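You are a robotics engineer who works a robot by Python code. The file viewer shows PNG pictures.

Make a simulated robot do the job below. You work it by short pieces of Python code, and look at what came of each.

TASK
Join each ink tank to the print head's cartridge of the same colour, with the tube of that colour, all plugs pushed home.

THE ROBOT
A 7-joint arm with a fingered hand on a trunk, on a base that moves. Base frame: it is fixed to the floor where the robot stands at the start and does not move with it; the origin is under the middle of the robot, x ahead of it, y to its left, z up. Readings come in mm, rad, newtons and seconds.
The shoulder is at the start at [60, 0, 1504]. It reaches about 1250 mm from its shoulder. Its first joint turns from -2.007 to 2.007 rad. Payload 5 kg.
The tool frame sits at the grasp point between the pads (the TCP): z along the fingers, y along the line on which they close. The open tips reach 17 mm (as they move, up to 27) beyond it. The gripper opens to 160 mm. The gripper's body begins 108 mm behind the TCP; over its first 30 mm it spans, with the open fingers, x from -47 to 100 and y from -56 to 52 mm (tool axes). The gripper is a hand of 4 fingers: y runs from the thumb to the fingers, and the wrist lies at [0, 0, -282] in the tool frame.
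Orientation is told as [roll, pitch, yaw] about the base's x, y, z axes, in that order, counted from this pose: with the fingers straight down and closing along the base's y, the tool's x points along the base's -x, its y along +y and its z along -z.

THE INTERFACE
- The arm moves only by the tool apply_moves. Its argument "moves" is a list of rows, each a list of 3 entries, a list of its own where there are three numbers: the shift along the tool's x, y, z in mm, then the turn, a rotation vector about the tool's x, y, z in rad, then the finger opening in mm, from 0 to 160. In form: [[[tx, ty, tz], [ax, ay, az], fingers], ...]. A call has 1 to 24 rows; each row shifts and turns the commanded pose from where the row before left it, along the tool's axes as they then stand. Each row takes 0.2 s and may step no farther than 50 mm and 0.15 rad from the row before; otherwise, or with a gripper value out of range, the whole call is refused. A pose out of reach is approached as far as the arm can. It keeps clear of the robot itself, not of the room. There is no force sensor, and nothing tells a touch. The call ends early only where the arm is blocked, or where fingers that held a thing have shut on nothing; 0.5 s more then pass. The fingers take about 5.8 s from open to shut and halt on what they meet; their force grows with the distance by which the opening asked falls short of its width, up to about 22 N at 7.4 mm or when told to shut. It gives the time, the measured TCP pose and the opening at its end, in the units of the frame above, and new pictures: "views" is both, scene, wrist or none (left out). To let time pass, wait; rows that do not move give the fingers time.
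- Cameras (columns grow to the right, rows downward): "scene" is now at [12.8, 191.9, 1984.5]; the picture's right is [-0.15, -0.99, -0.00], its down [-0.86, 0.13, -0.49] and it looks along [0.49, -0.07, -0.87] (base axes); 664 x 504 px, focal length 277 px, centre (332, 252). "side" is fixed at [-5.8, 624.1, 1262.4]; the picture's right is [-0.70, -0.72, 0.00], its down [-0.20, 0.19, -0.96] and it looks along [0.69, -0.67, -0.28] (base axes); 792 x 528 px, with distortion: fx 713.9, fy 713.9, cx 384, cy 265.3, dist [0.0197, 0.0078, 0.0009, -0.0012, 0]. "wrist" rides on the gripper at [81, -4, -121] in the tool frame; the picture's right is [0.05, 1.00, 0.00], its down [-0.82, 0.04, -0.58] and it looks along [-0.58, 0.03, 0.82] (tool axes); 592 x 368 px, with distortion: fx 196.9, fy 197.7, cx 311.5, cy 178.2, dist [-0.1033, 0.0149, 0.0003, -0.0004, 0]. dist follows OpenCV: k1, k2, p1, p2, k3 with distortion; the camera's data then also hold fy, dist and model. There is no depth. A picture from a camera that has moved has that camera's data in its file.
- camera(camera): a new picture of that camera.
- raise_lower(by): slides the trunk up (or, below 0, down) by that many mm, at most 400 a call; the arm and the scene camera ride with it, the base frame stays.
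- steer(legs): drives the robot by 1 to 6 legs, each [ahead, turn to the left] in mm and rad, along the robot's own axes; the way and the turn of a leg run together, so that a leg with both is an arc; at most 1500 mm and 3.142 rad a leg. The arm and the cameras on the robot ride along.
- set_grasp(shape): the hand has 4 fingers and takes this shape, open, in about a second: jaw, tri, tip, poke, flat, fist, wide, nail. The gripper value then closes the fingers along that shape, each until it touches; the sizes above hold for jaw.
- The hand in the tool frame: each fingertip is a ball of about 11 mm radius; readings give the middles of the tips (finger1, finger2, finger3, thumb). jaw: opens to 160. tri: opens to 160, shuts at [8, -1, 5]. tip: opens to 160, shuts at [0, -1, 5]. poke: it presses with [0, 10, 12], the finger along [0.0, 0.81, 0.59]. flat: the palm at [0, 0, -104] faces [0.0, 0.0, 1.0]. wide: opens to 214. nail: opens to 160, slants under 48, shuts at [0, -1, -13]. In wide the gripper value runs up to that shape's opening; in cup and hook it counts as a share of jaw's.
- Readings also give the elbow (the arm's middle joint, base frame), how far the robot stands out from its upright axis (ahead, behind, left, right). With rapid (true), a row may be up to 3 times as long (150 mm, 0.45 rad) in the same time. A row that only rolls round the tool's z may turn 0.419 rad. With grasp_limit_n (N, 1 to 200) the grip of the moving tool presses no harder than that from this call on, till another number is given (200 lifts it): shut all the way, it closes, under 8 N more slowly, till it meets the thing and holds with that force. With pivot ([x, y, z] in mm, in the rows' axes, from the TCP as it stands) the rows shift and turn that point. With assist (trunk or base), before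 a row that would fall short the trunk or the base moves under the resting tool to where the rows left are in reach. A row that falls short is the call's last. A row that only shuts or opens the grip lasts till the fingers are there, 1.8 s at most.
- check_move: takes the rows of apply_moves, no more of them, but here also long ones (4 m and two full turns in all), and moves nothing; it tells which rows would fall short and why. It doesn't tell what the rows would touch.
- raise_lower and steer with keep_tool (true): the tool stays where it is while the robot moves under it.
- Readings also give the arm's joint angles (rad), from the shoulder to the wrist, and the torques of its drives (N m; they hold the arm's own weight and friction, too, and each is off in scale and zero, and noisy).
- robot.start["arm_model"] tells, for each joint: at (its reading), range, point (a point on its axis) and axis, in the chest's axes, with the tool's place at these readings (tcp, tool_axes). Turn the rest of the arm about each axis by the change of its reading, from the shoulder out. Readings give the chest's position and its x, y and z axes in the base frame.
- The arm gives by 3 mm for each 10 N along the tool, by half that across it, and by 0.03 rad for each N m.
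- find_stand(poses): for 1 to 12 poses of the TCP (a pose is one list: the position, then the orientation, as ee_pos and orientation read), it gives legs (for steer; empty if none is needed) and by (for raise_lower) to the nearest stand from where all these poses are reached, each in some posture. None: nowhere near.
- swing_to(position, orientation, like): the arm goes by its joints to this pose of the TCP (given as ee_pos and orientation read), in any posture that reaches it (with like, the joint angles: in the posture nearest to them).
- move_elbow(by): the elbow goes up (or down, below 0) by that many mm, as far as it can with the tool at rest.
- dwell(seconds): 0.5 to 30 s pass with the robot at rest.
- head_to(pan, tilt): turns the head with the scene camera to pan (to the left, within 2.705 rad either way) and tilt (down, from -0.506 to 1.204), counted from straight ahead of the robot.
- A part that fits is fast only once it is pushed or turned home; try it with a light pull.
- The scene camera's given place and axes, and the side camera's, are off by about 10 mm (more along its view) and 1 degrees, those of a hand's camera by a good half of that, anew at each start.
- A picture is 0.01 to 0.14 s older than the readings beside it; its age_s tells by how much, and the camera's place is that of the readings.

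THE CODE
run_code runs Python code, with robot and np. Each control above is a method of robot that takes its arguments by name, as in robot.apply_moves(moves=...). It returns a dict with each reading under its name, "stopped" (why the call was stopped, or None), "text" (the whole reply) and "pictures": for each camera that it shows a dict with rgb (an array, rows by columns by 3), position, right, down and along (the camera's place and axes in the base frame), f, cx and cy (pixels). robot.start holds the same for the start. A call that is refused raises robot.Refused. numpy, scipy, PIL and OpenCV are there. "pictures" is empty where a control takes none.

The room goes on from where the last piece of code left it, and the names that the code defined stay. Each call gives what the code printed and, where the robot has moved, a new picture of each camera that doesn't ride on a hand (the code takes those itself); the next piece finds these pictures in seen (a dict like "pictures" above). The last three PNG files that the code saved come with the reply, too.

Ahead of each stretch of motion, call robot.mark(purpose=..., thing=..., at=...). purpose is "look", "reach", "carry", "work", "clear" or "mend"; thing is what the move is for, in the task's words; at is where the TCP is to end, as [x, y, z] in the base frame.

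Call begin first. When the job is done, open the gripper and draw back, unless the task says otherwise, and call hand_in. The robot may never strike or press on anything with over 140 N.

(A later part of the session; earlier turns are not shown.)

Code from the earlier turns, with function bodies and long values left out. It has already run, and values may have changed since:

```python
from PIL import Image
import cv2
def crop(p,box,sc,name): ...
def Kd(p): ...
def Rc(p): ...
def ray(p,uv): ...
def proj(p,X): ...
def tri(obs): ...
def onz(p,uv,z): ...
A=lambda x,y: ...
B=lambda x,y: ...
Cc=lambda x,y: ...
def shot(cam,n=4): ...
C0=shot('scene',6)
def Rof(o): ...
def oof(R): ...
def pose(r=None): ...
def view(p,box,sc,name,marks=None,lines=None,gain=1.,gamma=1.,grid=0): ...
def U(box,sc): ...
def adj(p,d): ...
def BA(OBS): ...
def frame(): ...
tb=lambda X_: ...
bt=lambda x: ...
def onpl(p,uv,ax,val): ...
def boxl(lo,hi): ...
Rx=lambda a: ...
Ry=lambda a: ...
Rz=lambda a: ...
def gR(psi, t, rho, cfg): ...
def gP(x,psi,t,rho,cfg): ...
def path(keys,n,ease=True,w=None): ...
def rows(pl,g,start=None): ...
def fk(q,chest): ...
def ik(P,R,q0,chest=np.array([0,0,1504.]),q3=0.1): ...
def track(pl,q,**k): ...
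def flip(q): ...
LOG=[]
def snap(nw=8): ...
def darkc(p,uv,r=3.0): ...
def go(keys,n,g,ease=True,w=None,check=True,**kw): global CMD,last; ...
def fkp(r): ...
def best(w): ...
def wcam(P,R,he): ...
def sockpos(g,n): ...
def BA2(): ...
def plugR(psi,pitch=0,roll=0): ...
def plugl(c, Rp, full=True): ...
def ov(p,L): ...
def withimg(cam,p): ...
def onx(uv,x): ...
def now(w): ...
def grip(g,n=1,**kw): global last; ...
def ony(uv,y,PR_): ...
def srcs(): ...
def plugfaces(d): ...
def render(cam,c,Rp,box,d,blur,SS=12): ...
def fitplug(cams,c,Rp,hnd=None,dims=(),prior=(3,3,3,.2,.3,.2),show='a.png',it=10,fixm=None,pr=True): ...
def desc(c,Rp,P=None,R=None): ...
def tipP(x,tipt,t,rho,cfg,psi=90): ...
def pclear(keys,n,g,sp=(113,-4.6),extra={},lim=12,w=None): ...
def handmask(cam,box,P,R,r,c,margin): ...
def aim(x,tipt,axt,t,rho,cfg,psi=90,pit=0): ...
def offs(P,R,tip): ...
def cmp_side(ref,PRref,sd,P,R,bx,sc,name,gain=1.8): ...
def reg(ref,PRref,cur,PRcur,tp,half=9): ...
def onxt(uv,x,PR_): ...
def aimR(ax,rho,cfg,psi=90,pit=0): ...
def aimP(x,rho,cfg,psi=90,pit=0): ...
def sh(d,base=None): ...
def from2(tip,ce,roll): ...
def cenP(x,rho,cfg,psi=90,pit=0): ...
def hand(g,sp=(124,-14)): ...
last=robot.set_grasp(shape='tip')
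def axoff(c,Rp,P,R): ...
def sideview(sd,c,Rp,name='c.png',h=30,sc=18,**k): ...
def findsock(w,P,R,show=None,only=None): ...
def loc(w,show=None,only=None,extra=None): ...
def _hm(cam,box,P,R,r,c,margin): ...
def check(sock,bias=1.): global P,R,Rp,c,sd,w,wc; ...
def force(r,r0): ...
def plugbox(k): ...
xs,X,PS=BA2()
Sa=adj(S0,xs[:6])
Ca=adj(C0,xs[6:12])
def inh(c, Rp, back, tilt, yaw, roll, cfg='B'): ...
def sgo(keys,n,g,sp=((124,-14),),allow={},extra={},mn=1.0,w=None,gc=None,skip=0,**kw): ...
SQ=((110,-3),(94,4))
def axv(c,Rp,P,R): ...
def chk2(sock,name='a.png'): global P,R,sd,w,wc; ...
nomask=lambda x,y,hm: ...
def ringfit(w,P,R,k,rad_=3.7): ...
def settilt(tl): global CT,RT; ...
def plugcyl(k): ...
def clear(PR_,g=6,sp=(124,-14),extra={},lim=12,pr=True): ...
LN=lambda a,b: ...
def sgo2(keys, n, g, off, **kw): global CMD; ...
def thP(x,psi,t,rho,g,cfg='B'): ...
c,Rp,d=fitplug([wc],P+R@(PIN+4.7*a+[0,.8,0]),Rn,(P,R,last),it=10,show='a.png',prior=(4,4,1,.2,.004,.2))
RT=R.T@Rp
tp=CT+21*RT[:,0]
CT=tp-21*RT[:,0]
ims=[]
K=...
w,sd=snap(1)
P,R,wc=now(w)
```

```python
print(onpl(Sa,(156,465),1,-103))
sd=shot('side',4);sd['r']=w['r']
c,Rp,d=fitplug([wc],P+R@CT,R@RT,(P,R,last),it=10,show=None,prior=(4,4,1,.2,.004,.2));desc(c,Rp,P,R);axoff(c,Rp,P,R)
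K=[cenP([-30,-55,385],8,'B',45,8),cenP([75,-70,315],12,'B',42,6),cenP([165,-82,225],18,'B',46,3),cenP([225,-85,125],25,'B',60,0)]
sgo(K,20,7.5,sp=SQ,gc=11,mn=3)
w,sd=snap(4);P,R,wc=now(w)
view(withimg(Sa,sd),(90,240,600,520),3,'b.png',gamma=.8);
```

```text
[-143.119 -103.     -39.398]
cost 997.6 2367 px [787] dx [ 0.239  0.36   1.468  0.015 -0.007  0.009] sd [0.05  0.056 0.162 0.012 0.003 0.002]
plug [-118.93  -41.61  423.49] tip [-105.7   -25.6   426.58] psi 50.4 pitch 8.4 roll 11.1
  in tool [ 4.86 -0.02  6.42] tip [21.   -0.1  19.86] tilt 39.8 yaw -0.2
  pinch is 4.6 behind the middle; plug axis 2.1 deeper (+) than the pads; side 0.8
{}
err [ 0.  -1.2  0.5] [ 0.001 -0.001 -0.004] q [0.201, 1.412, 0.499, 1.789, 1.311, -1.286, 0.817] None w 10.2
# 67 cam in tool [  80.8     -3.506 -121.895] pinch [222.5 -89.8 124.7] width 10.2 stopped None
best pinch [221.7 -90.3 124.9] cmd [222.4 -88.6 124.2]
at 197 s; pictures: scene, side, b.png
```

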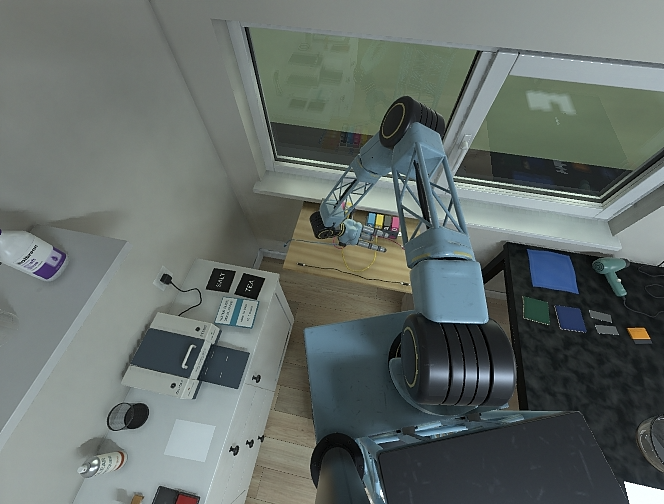

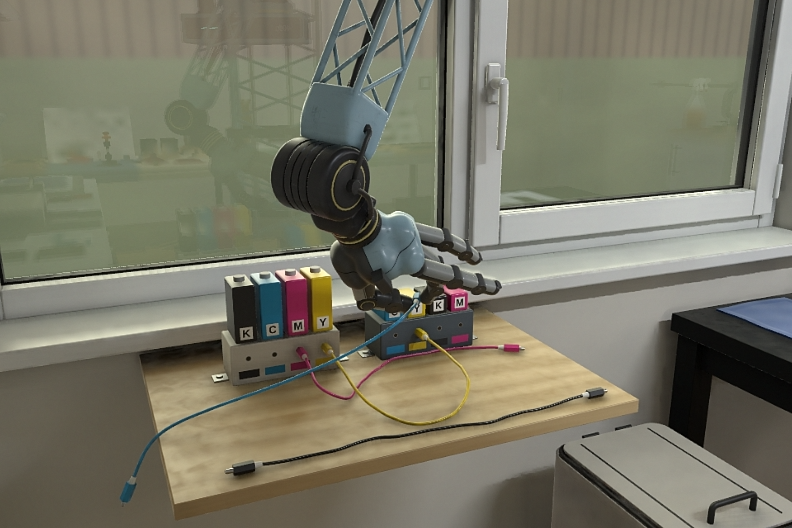

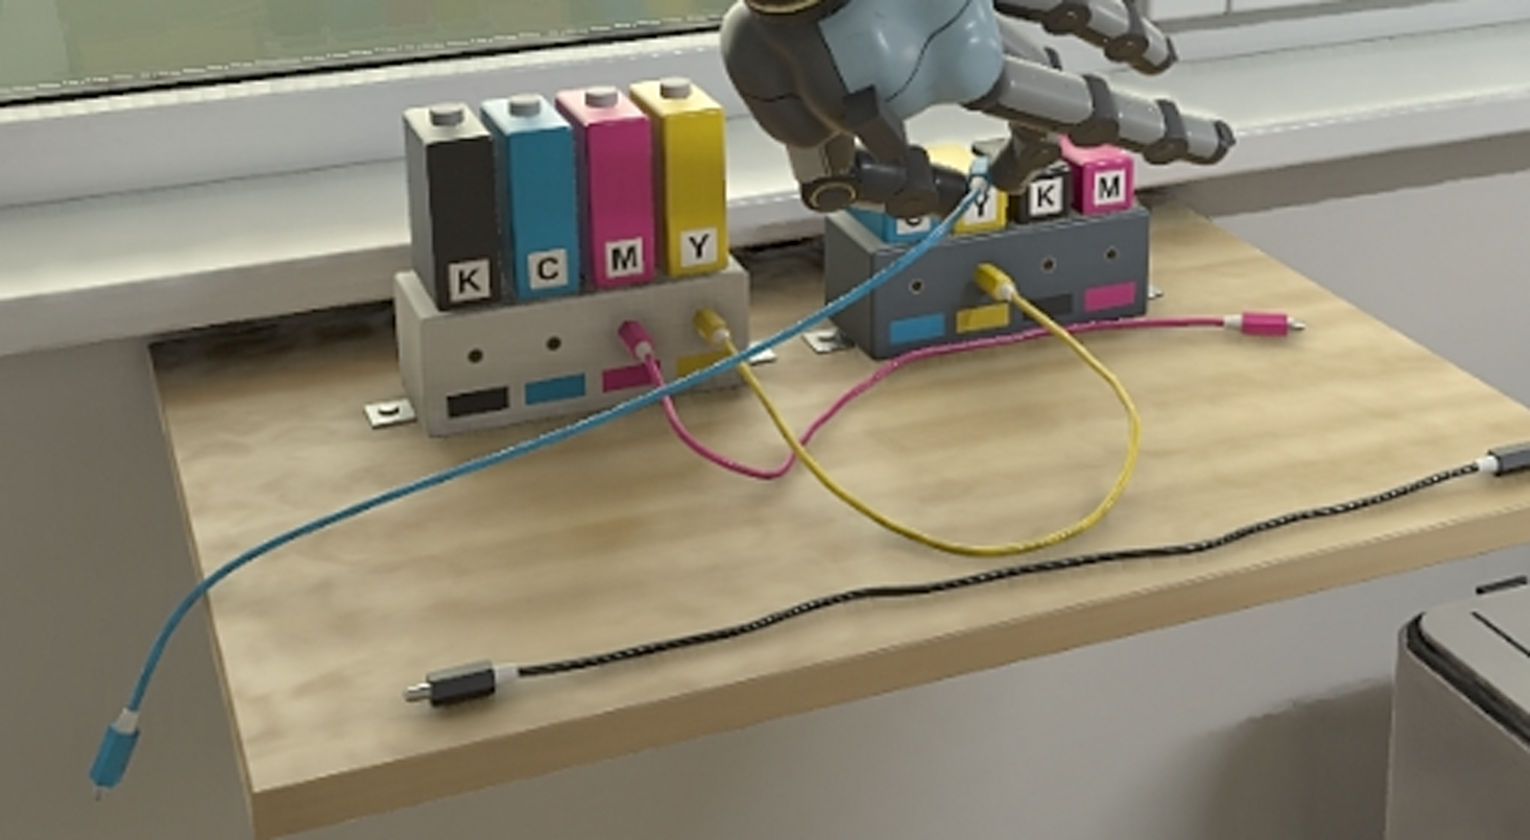

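```python
w,sd=snap(10);sd=shot('side',8);sd['r']=w['r'];P,R,wc=loc(w)
c,Rp,d=fitplug([wc,withimg(Sa,sd)],P+R@CT,R@RT,(P,R,last),it=10,show='c.png');desc(c,Rp,P,R);axoff(c,Rp,P,R)
S=tb(X['hC']);OFF=offs(P,R,CT+21*RT[:,0]);print(OFF)
K=[aimP(S+[1,-40,30]+OFF,32,'B',80),aimP(S+[0,-15,0]+OFF,34,'B')]
robot.mark(purpose='carry',thing='cyan tube, plug for the print head',at=K[-1][0].tolist())
sgo(K,12,3.5,sp=SQ,gc=11,mn=3)
w,sd=snap(12);P,R,wc=loc(w);print(last['fingertips'])
sd=shot('side',8);sd['r']=w['r']
print('unmoved',tb(P+R@(CT+21*RT[:,0]))-S)
c,Rp,d=fitplug([wc,withimg(Sa,sd)],P+R@CT,R@RT,(P,R,last),it=10,show='a.png');desc(c,Rp,P,R);axoff(c,Rp,P,R);print(S)
view(wc,(250,90,390,200),10,'b.png',gamma=.8,marks=proj(wc,[X[k] for k in ('hC','hK','hM')]));
```

```text
# 68 cam in tool [  80.8     -3.506 -121.895] pinch [222.5 -89.8 124.7] width 10.2 stopped None
loc [ 0.471 -0.174  1.009  0.    -0.     0.001] {'tC': [-0.07, 0.02], 'hC': [0.31, -0.04], 'hK': [-0.19, 0.02]}
cost 1235.9 2616 px [771, 99] dx [ 0.464  0.083 -0.327  0.082 -0.013  0.   ] sd [0.03  0.032 0.066 0.01  0.004 0.002]
plug [224.98 -86.42 126.32] tip [235.41 -68.2  126.53] psi 60.2 pitch 0.6 roll -5.1
  in tool [ 3.87 -0.22  7.94] tip [20.05 -0.07 21.32] tilt 39.6 yaw 0.4
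  pinch is 4.8 behind the middle; plug axis 0.3 deeper (+) than the pads; side 0.6
[ 0.262  1.818 -1.597]
{}
err [ 0.  -0.2  1.7] [ 0.002 -0.004  0.004] q [0.113, 1.538, 0.288, 1.712, 0.923, -1.171, 0.651] None w 10.2
# 69 cam in tool [  78.093   -4.962 -120.887] pinch [229.6 -38.4  39. ] width 10.2 stopped None
loc [-0.147  0.427  0.106  0.     0.    -0.   ] {'hC': [-0.0, -0.02]}
[[30.0, 94.9, 3.7], [-0.3, 12.5, 5.4], [-30.9, 104.8, 0.1], [0.4, -15.8, 2.5]]
unmoved [ -0.044 -13.85   -0.998]
cost 470.5 2304 px [745, 21] dx [ 0.257 -0.009  0.454  0.057  0.001  0.015] sd [0.048 0.056 0.154 0.011 0.009 0.004]
plug [229.37 -34.25  39.16] tip [229.15 -13.25  39.  ] psi 90.6 pitch -0.4 roll -15.1
  in tool [4.18 0.07 7.25] tip [20.24 -0.17 20.78] tilt 40.1 yaw -0.7
  pinch is 4.6 behind the middle; plug axis 1.0 deeper (+) than the pads; side 0.7
[229.629   0.344  39.681]
at 200 s; pictures: scene, side, c.png, a.png, b.png
```

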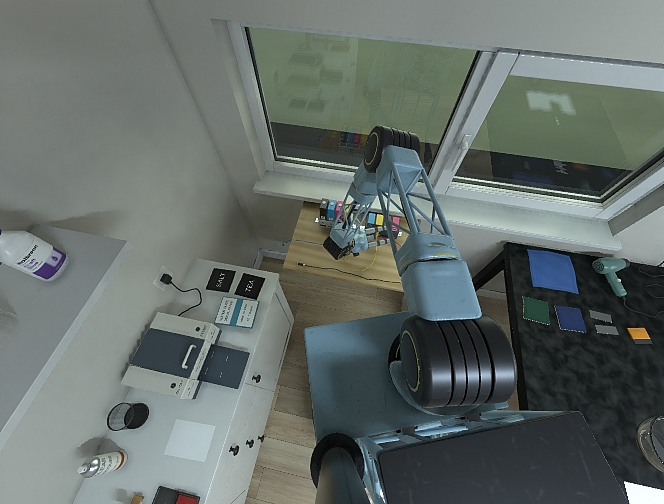

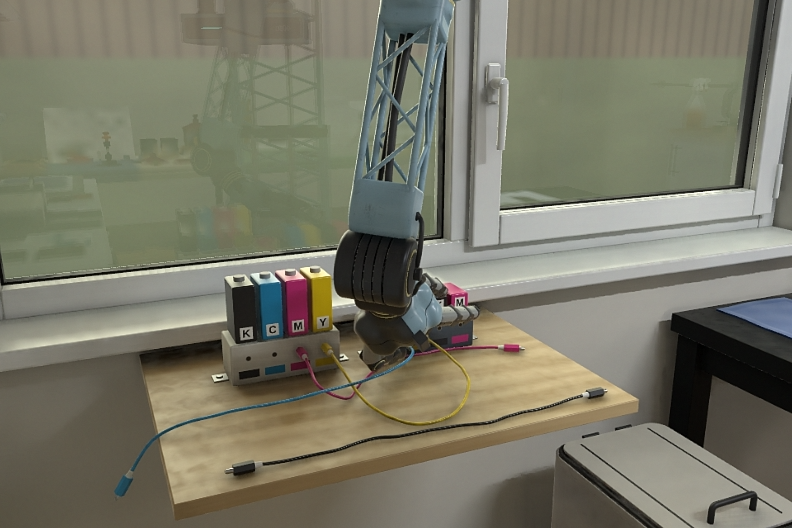

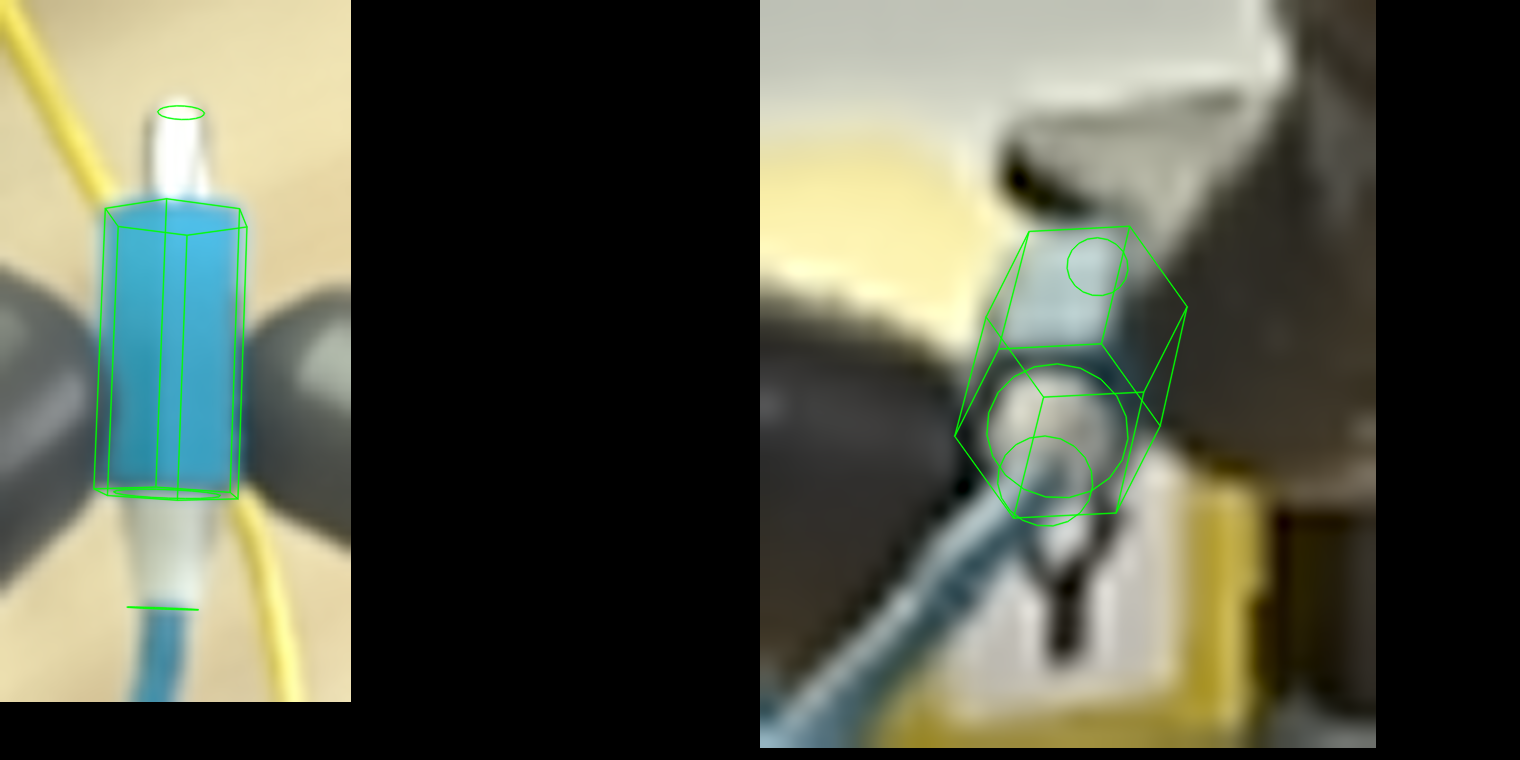

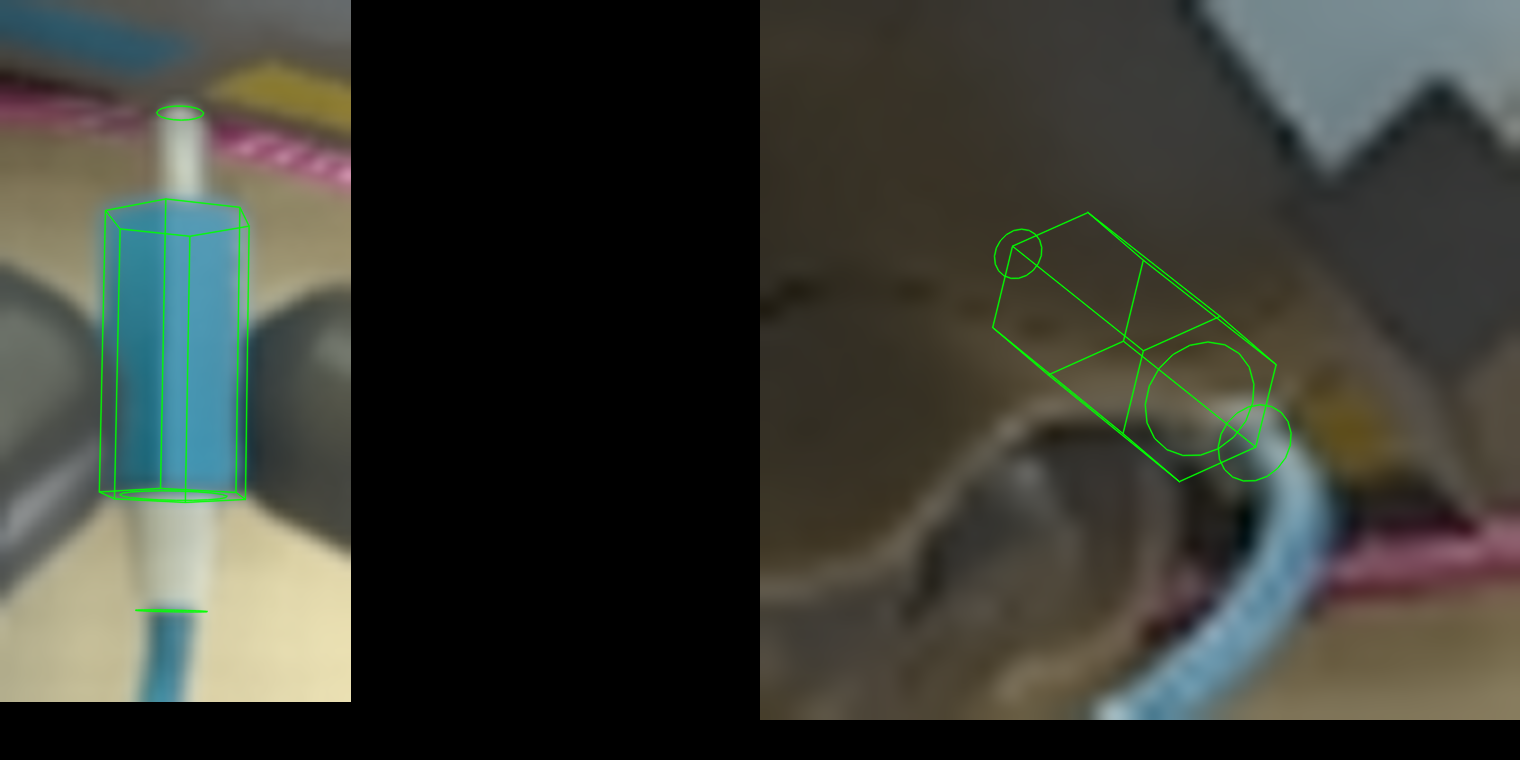

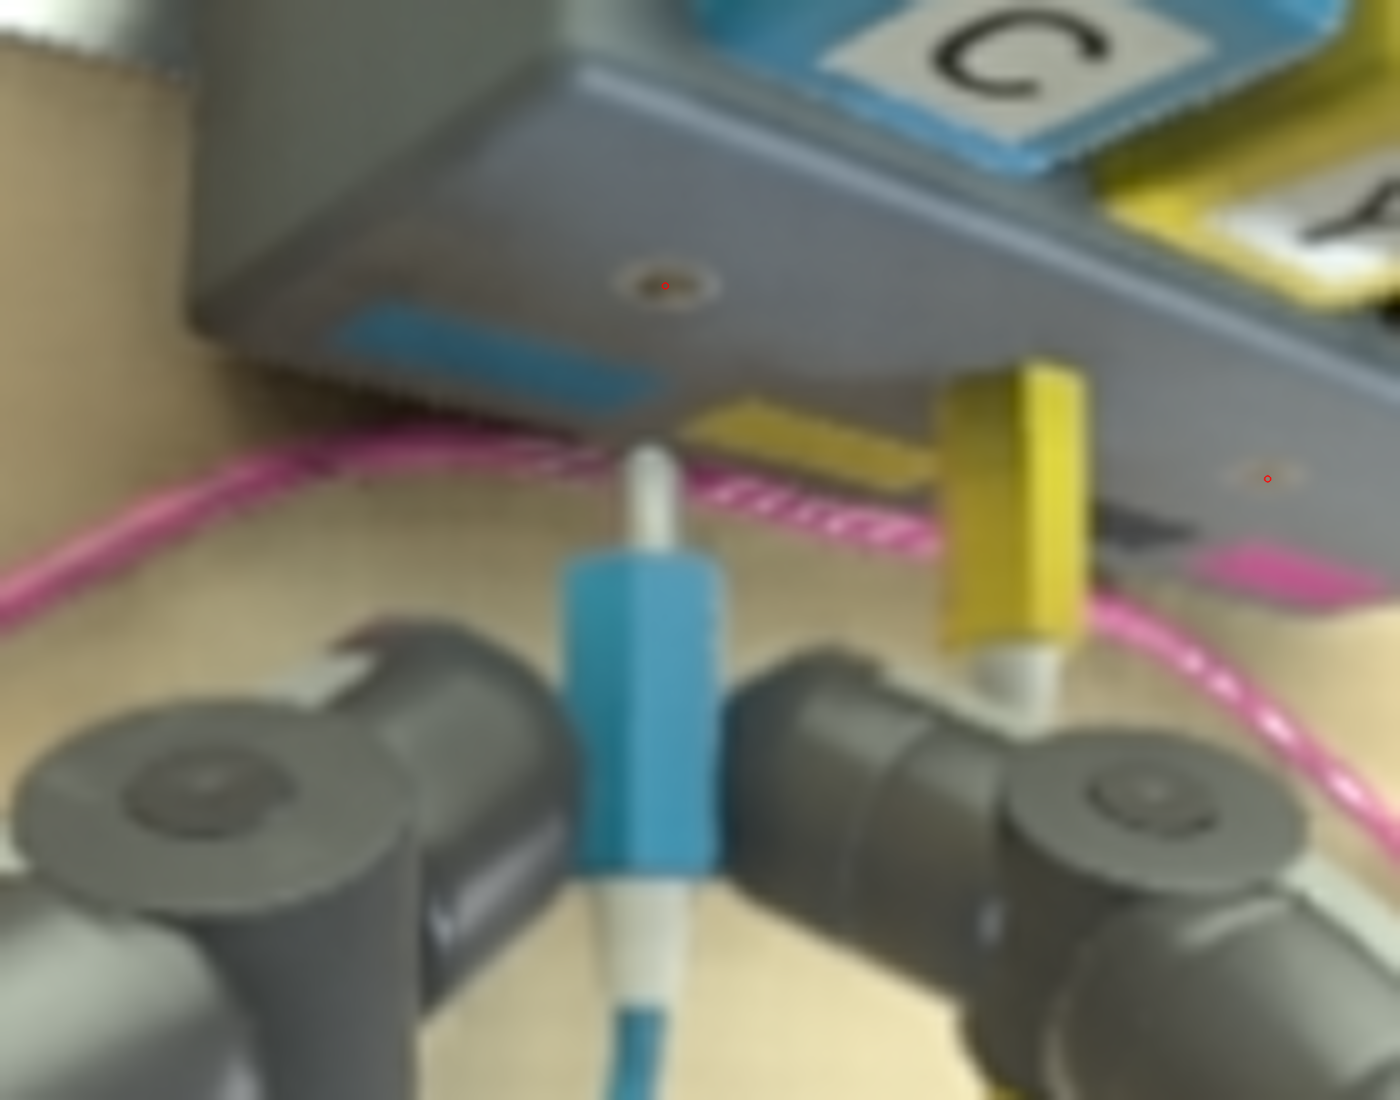

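```python
u=U((250,90),10)
view(wc,(355,120,415,160),18,'a.png',gamma=.8,gain=1.3,marks=proj(wc,[X[k] for k in ('hK','hM')]))
for i in(38,52,53,68):
    w_=LOG[i][0];P_,R_,wc_=loc(w_)
# label corners as landmarks: from picture 38 (well located) to this one
w38=LOG[38][0];P38,R38,wc38=loc(w38);w68=LOG[68][0];P68,R68,wc68=loc(w68)
def face(cam,u0,z0,v,h=9,st=.15):
    g=np.arange(-h,h+.01,st);uu,zz=np.meshgrid(g+u0,g[::-1]+z0);q=proj(cam,bt(np.c_[uu.ravel(),0*uu.ravel()+v,zz.ravel()])).reshape(*uu.shape,2).astype(np.float32)
    return np.clip(cv2.remap(cam['rgbf'],q[...,0],q[...,1],cv2.INTER_CUBIC),0,255).astype(np.uint8)
Image.fromarray(np.vstack([np.hstack([face(cm,u0,75,4.,13,.1) for cm in(wc38,wc68,wc,withimg(Sa,LOG[64][1]))]) for u0 in(229.6,267.6)])).save('b.png')
```

```text
loc [ 0.198  1.021  0.742 -0.     0.     0.   ] {'hC': [0.01, -0.03], 'hK': [0.03, -0.02]}
loc [-0.228  0.386  0.101  0.     0.    -0.   ] {'tK': [-0.01, 0.08], 'tC': [0.02, -0.11]}
loc [ 0.115 -0.121  0.447  0.     0.    -0.   ] {'tK': [-0.07, 0.04], 'tC': [0.08, -0.04]}
loc [ 0.471 -0.174  1.009  0.    -0.     0.001] {'tC': [-0.07, 0.02], 'hC': [0.31, -0.04], 'hK': [-0.19, 0.02]}
loc [ 0.198  1.021  0.742 -0.     0.     0.   ] {'hC': [0.01, -0.03], 'hK': [0.03, -0.02]}
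loc [ 0.471 -0.174  1.009  0.    -0.     0.001] {'tC': [-0.07, 0.02], 'hC': [0.31, -0.04], 'hK': [-0.19, 0.02]}
at 200 s; pictures: a.png, b.png
```

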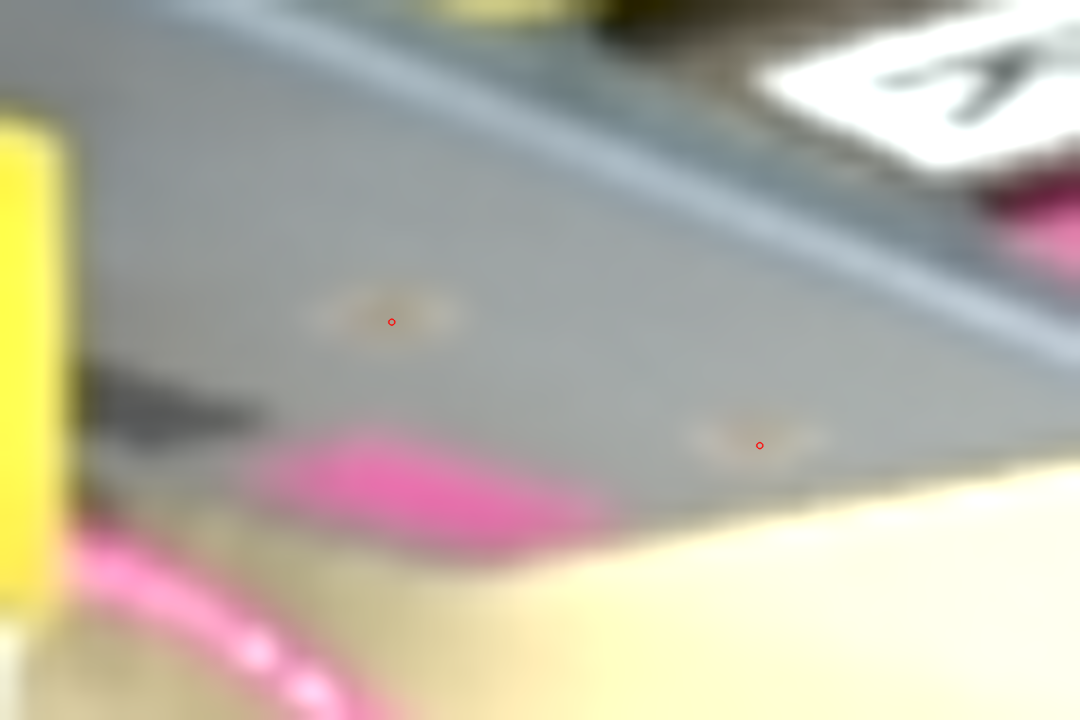

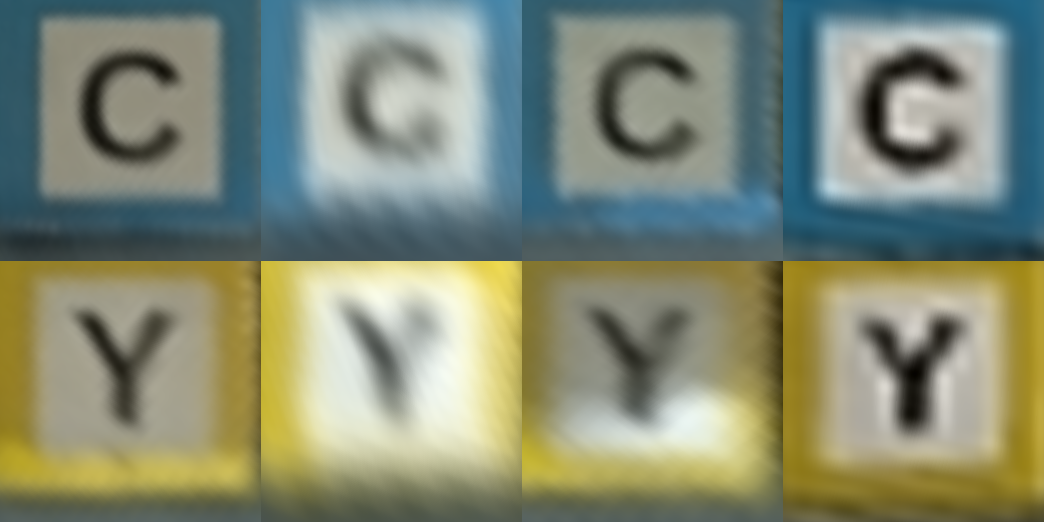

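```python
CT=R.T@(c-P);RT=R.T@Rp;ref=dict(w['r'])
K=[sh([.3,10,.7]),sh([.3,18,.7])]
clear(sh([.3,23,.7],(P,R)),11,(94,4),lim=8)
robot.mark(purpose='work',thing='cyan tube, plug into the print head',at=sh([.3,23,.7])[0].tolist())
go(K,7,3.5,w=[1,1.4],ease=False)
chk2('hC')
```

```text
{'f2-headbase': 4.2, 'th-headbase': 3.6, 'f1-carts': 2.9, 'f2-plughY': 7.3}
err [ 0.  -0.6  0.9] [ 0.003 -0.008  0.004] q [0.119, 1.536, 0.284, 1.681, 0.932, -1.147, 0.621] None w 10.3
# 70 cam in tool [  77.318   -4.238 -122.806] pinch [229.9 -20.9  38.8] width 10.3 stopped None
best pinch [230.1 -22.8  38.3] cmd [229.9 -20.2  37.9]
[[30.0, 94.9, 3.7], [0.6, 14.0, 6.0], [-29.9, 106.1, 0.5], [0.4, -15.8, 2.5]] force [-3.   3.   2.4]
unmoved: tip-socket [ 0.44  2.53 -0.34]
at 202 s; pictures: scene, side, a.png
```

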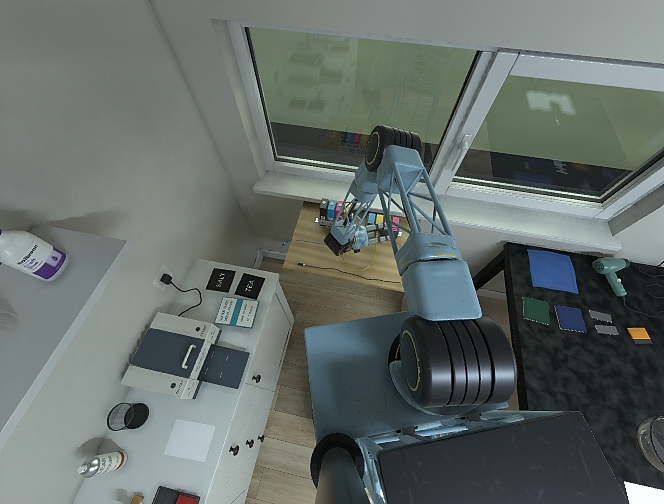

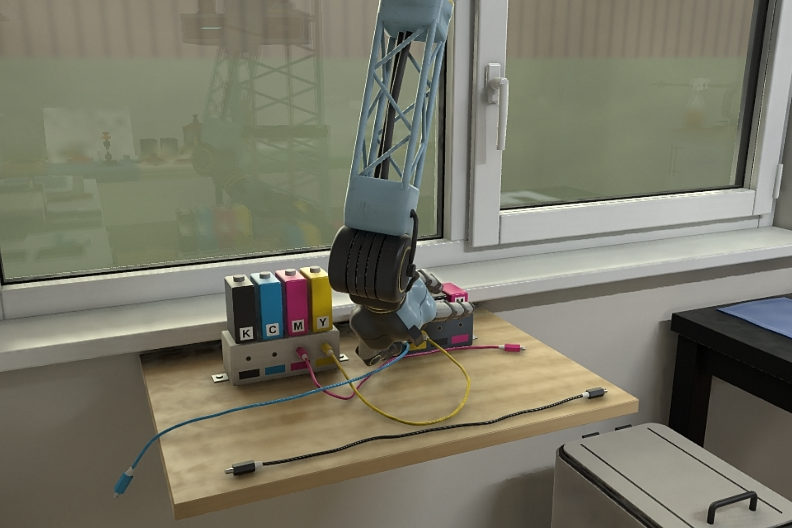

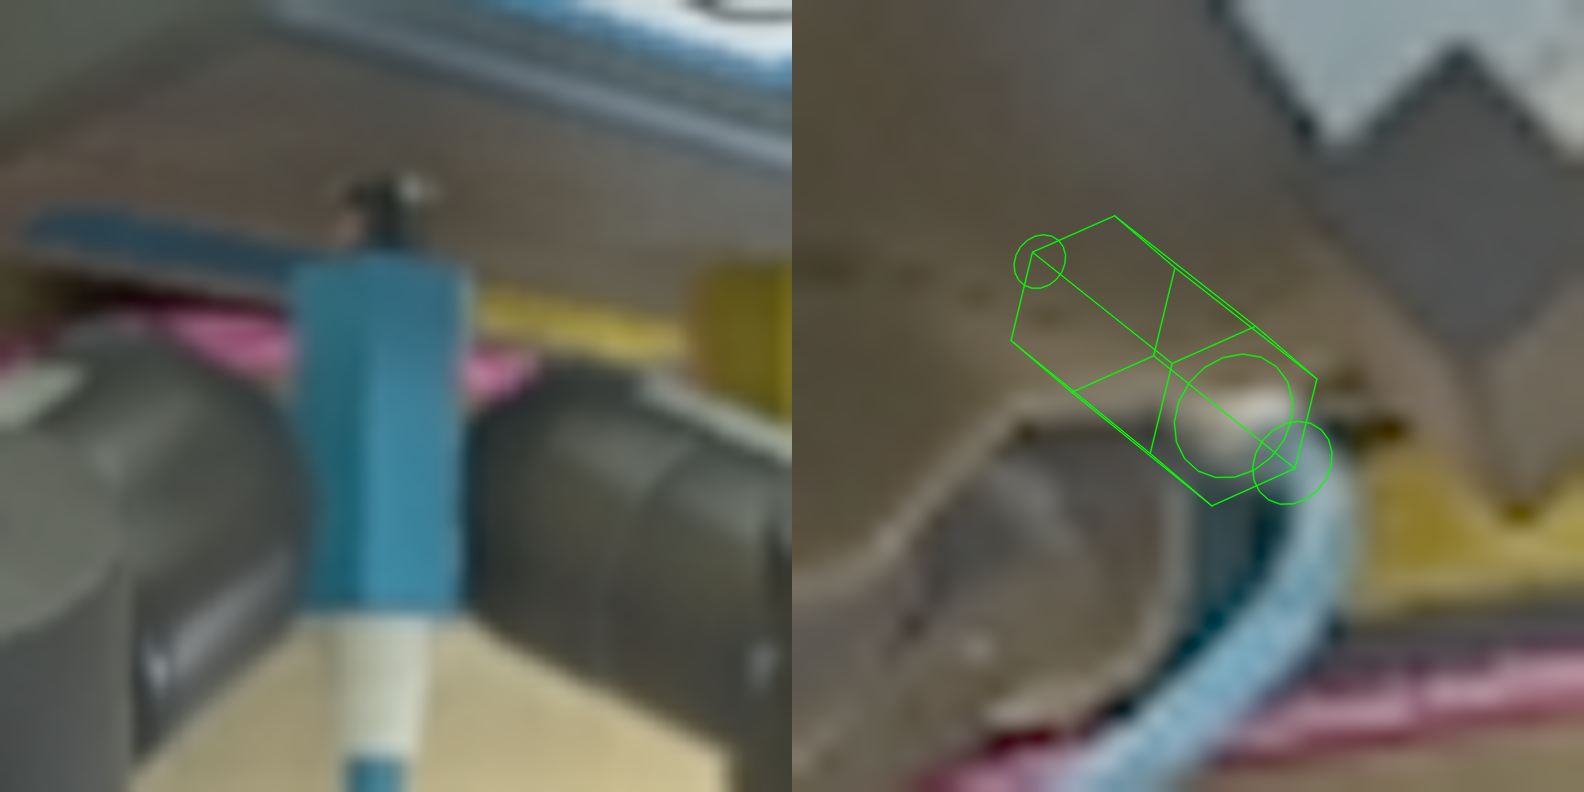

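```python
go([sh([0,11,0])],7,0,ease=False)
chk2('hC')
```

```text
err [ 0.2 -4.5  1.1] [ 0.005 -0.008  0.004] q [0.122, 1.536, 0.284, 1.665, 0.937, -1.133, 0.604] None w 10.2
# 71 cam in tool [  79.327   -4.581 -121.993] pinch [230.1 -13.7  39. ] width 10.2 stopped None
best pinch [229.5 -15.6  38.4] cmd [229.9  -9.2  37.9]
[[30.0, 94.9, 3.7], [-0.7, 13.1, 4.8], [-29.9, 106.1, 0.5], [0.4, -15.8, 2.5]] force [-1.4 14.1  1.7]
unmoved: tip-socket [-0.18  9.66 -0.33]
at 203 s; pictures: scene, side, a.png
```

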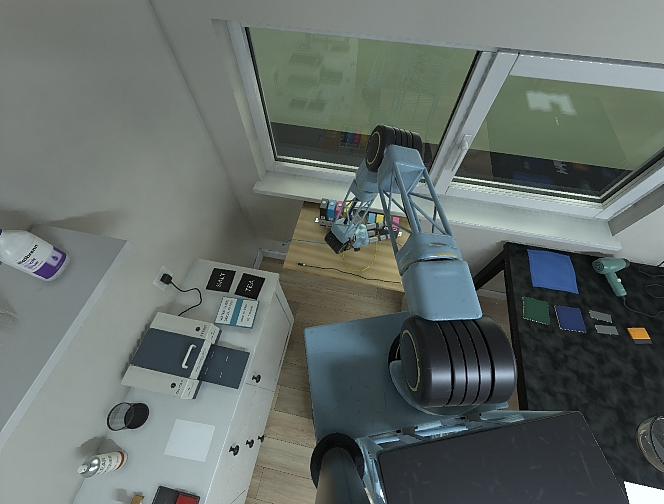

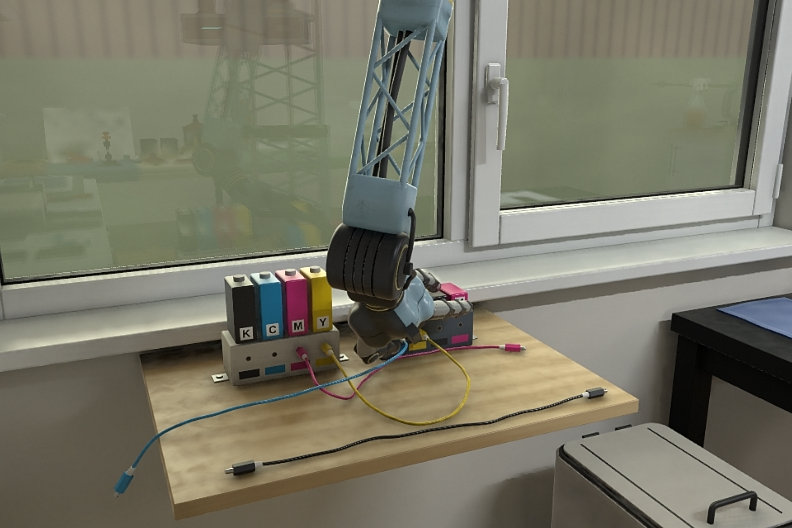

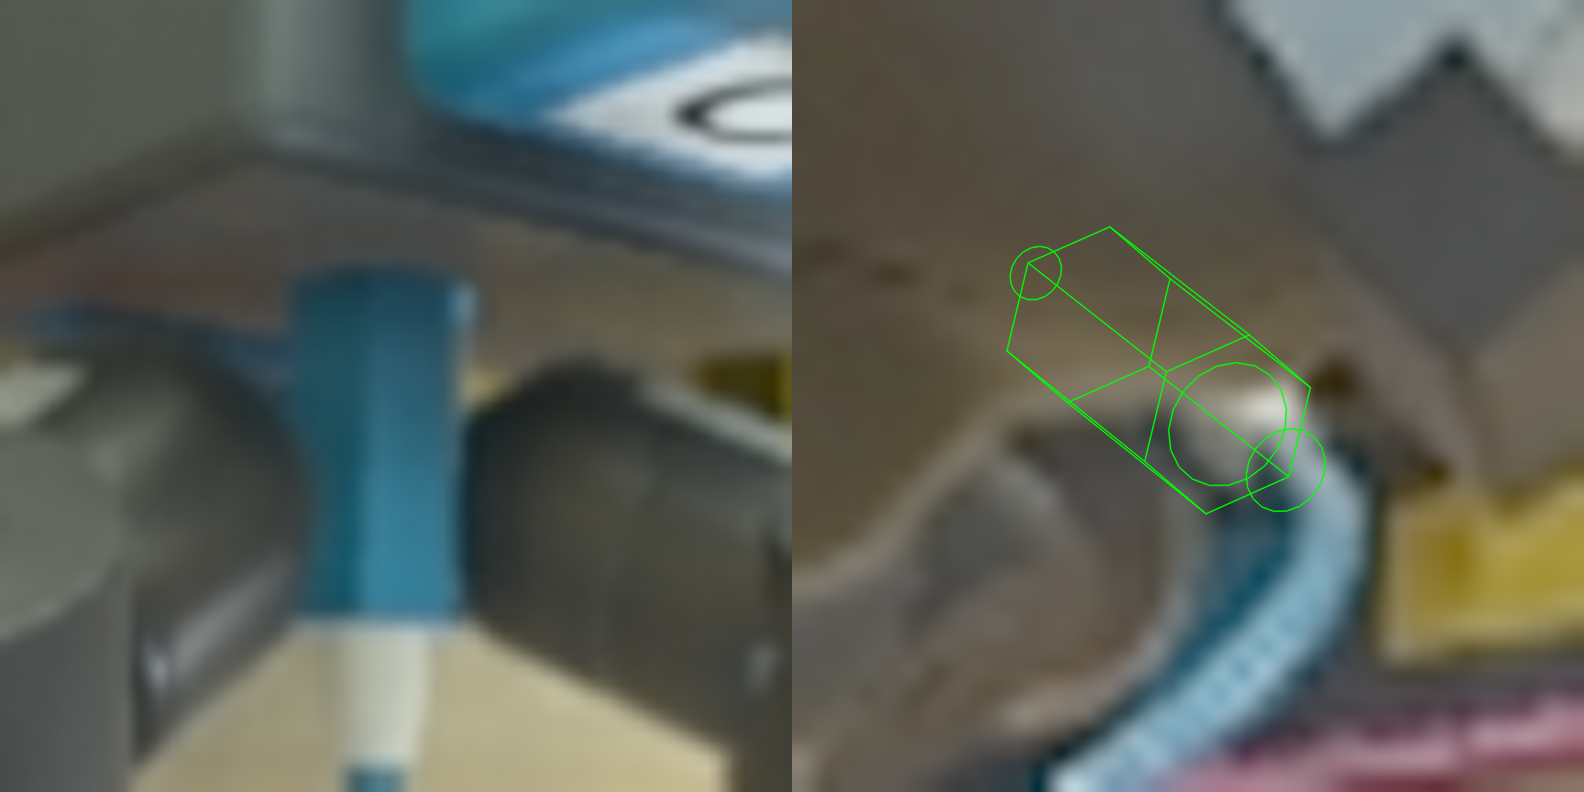

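```python
G=sh([0,-7.5,0]);robot.mark(purpose='work',thing='cyan tube, light pull on the plug in the print head',at=G[0].tolist())
go([G],4,0,ease=False)
chk2('hC')
sd=shot('side',6);sc_=shot('scene',8)
view(withimg(Sa,sd),(100,410,190,510),10,'b.png',gamma=.8);view(sc_,(265,225,315,265),22,'c.png',gamma=.8)
print(sc_['position'],Ca['position'],C0['position'],sc_['along'],Ca['along'])
```

```text
err [-0.1  2.7  0.6] [-0.002  0.003 -0.001] q [0.117, 1.538, 0.279, 1.67, 0.929, -1.145, 0.614] None w 10.2
# 72 cam in tool [  77.662   -4.897 -123.364] pinch [229.8 -14.   38.6] width 10.2 stopped None
best pinch [229.3 -16.5  38. ] cmd [229.9 -16.7  37.9]
[[30.0, 94.9, 3.7], [-0.6, 13.1, 5.9], [-29.9, 106.1, 0.5], [0.4, -15.8, 2.5]] force [-1.9  0.6  3.7]
unmoved: tip-socket [-0.51  8.83 -0.4 ]
[  13.4  191.9 1986.9] [  19.924  191.312 1975.44 ] [  12.8  191.9 1984.5] [ 0.487 -0.074 -0.87 ] [ 0.481 -0.079 -0.873]
at 204 s; pictures: scene, side, a.png, b.png, c.png
```

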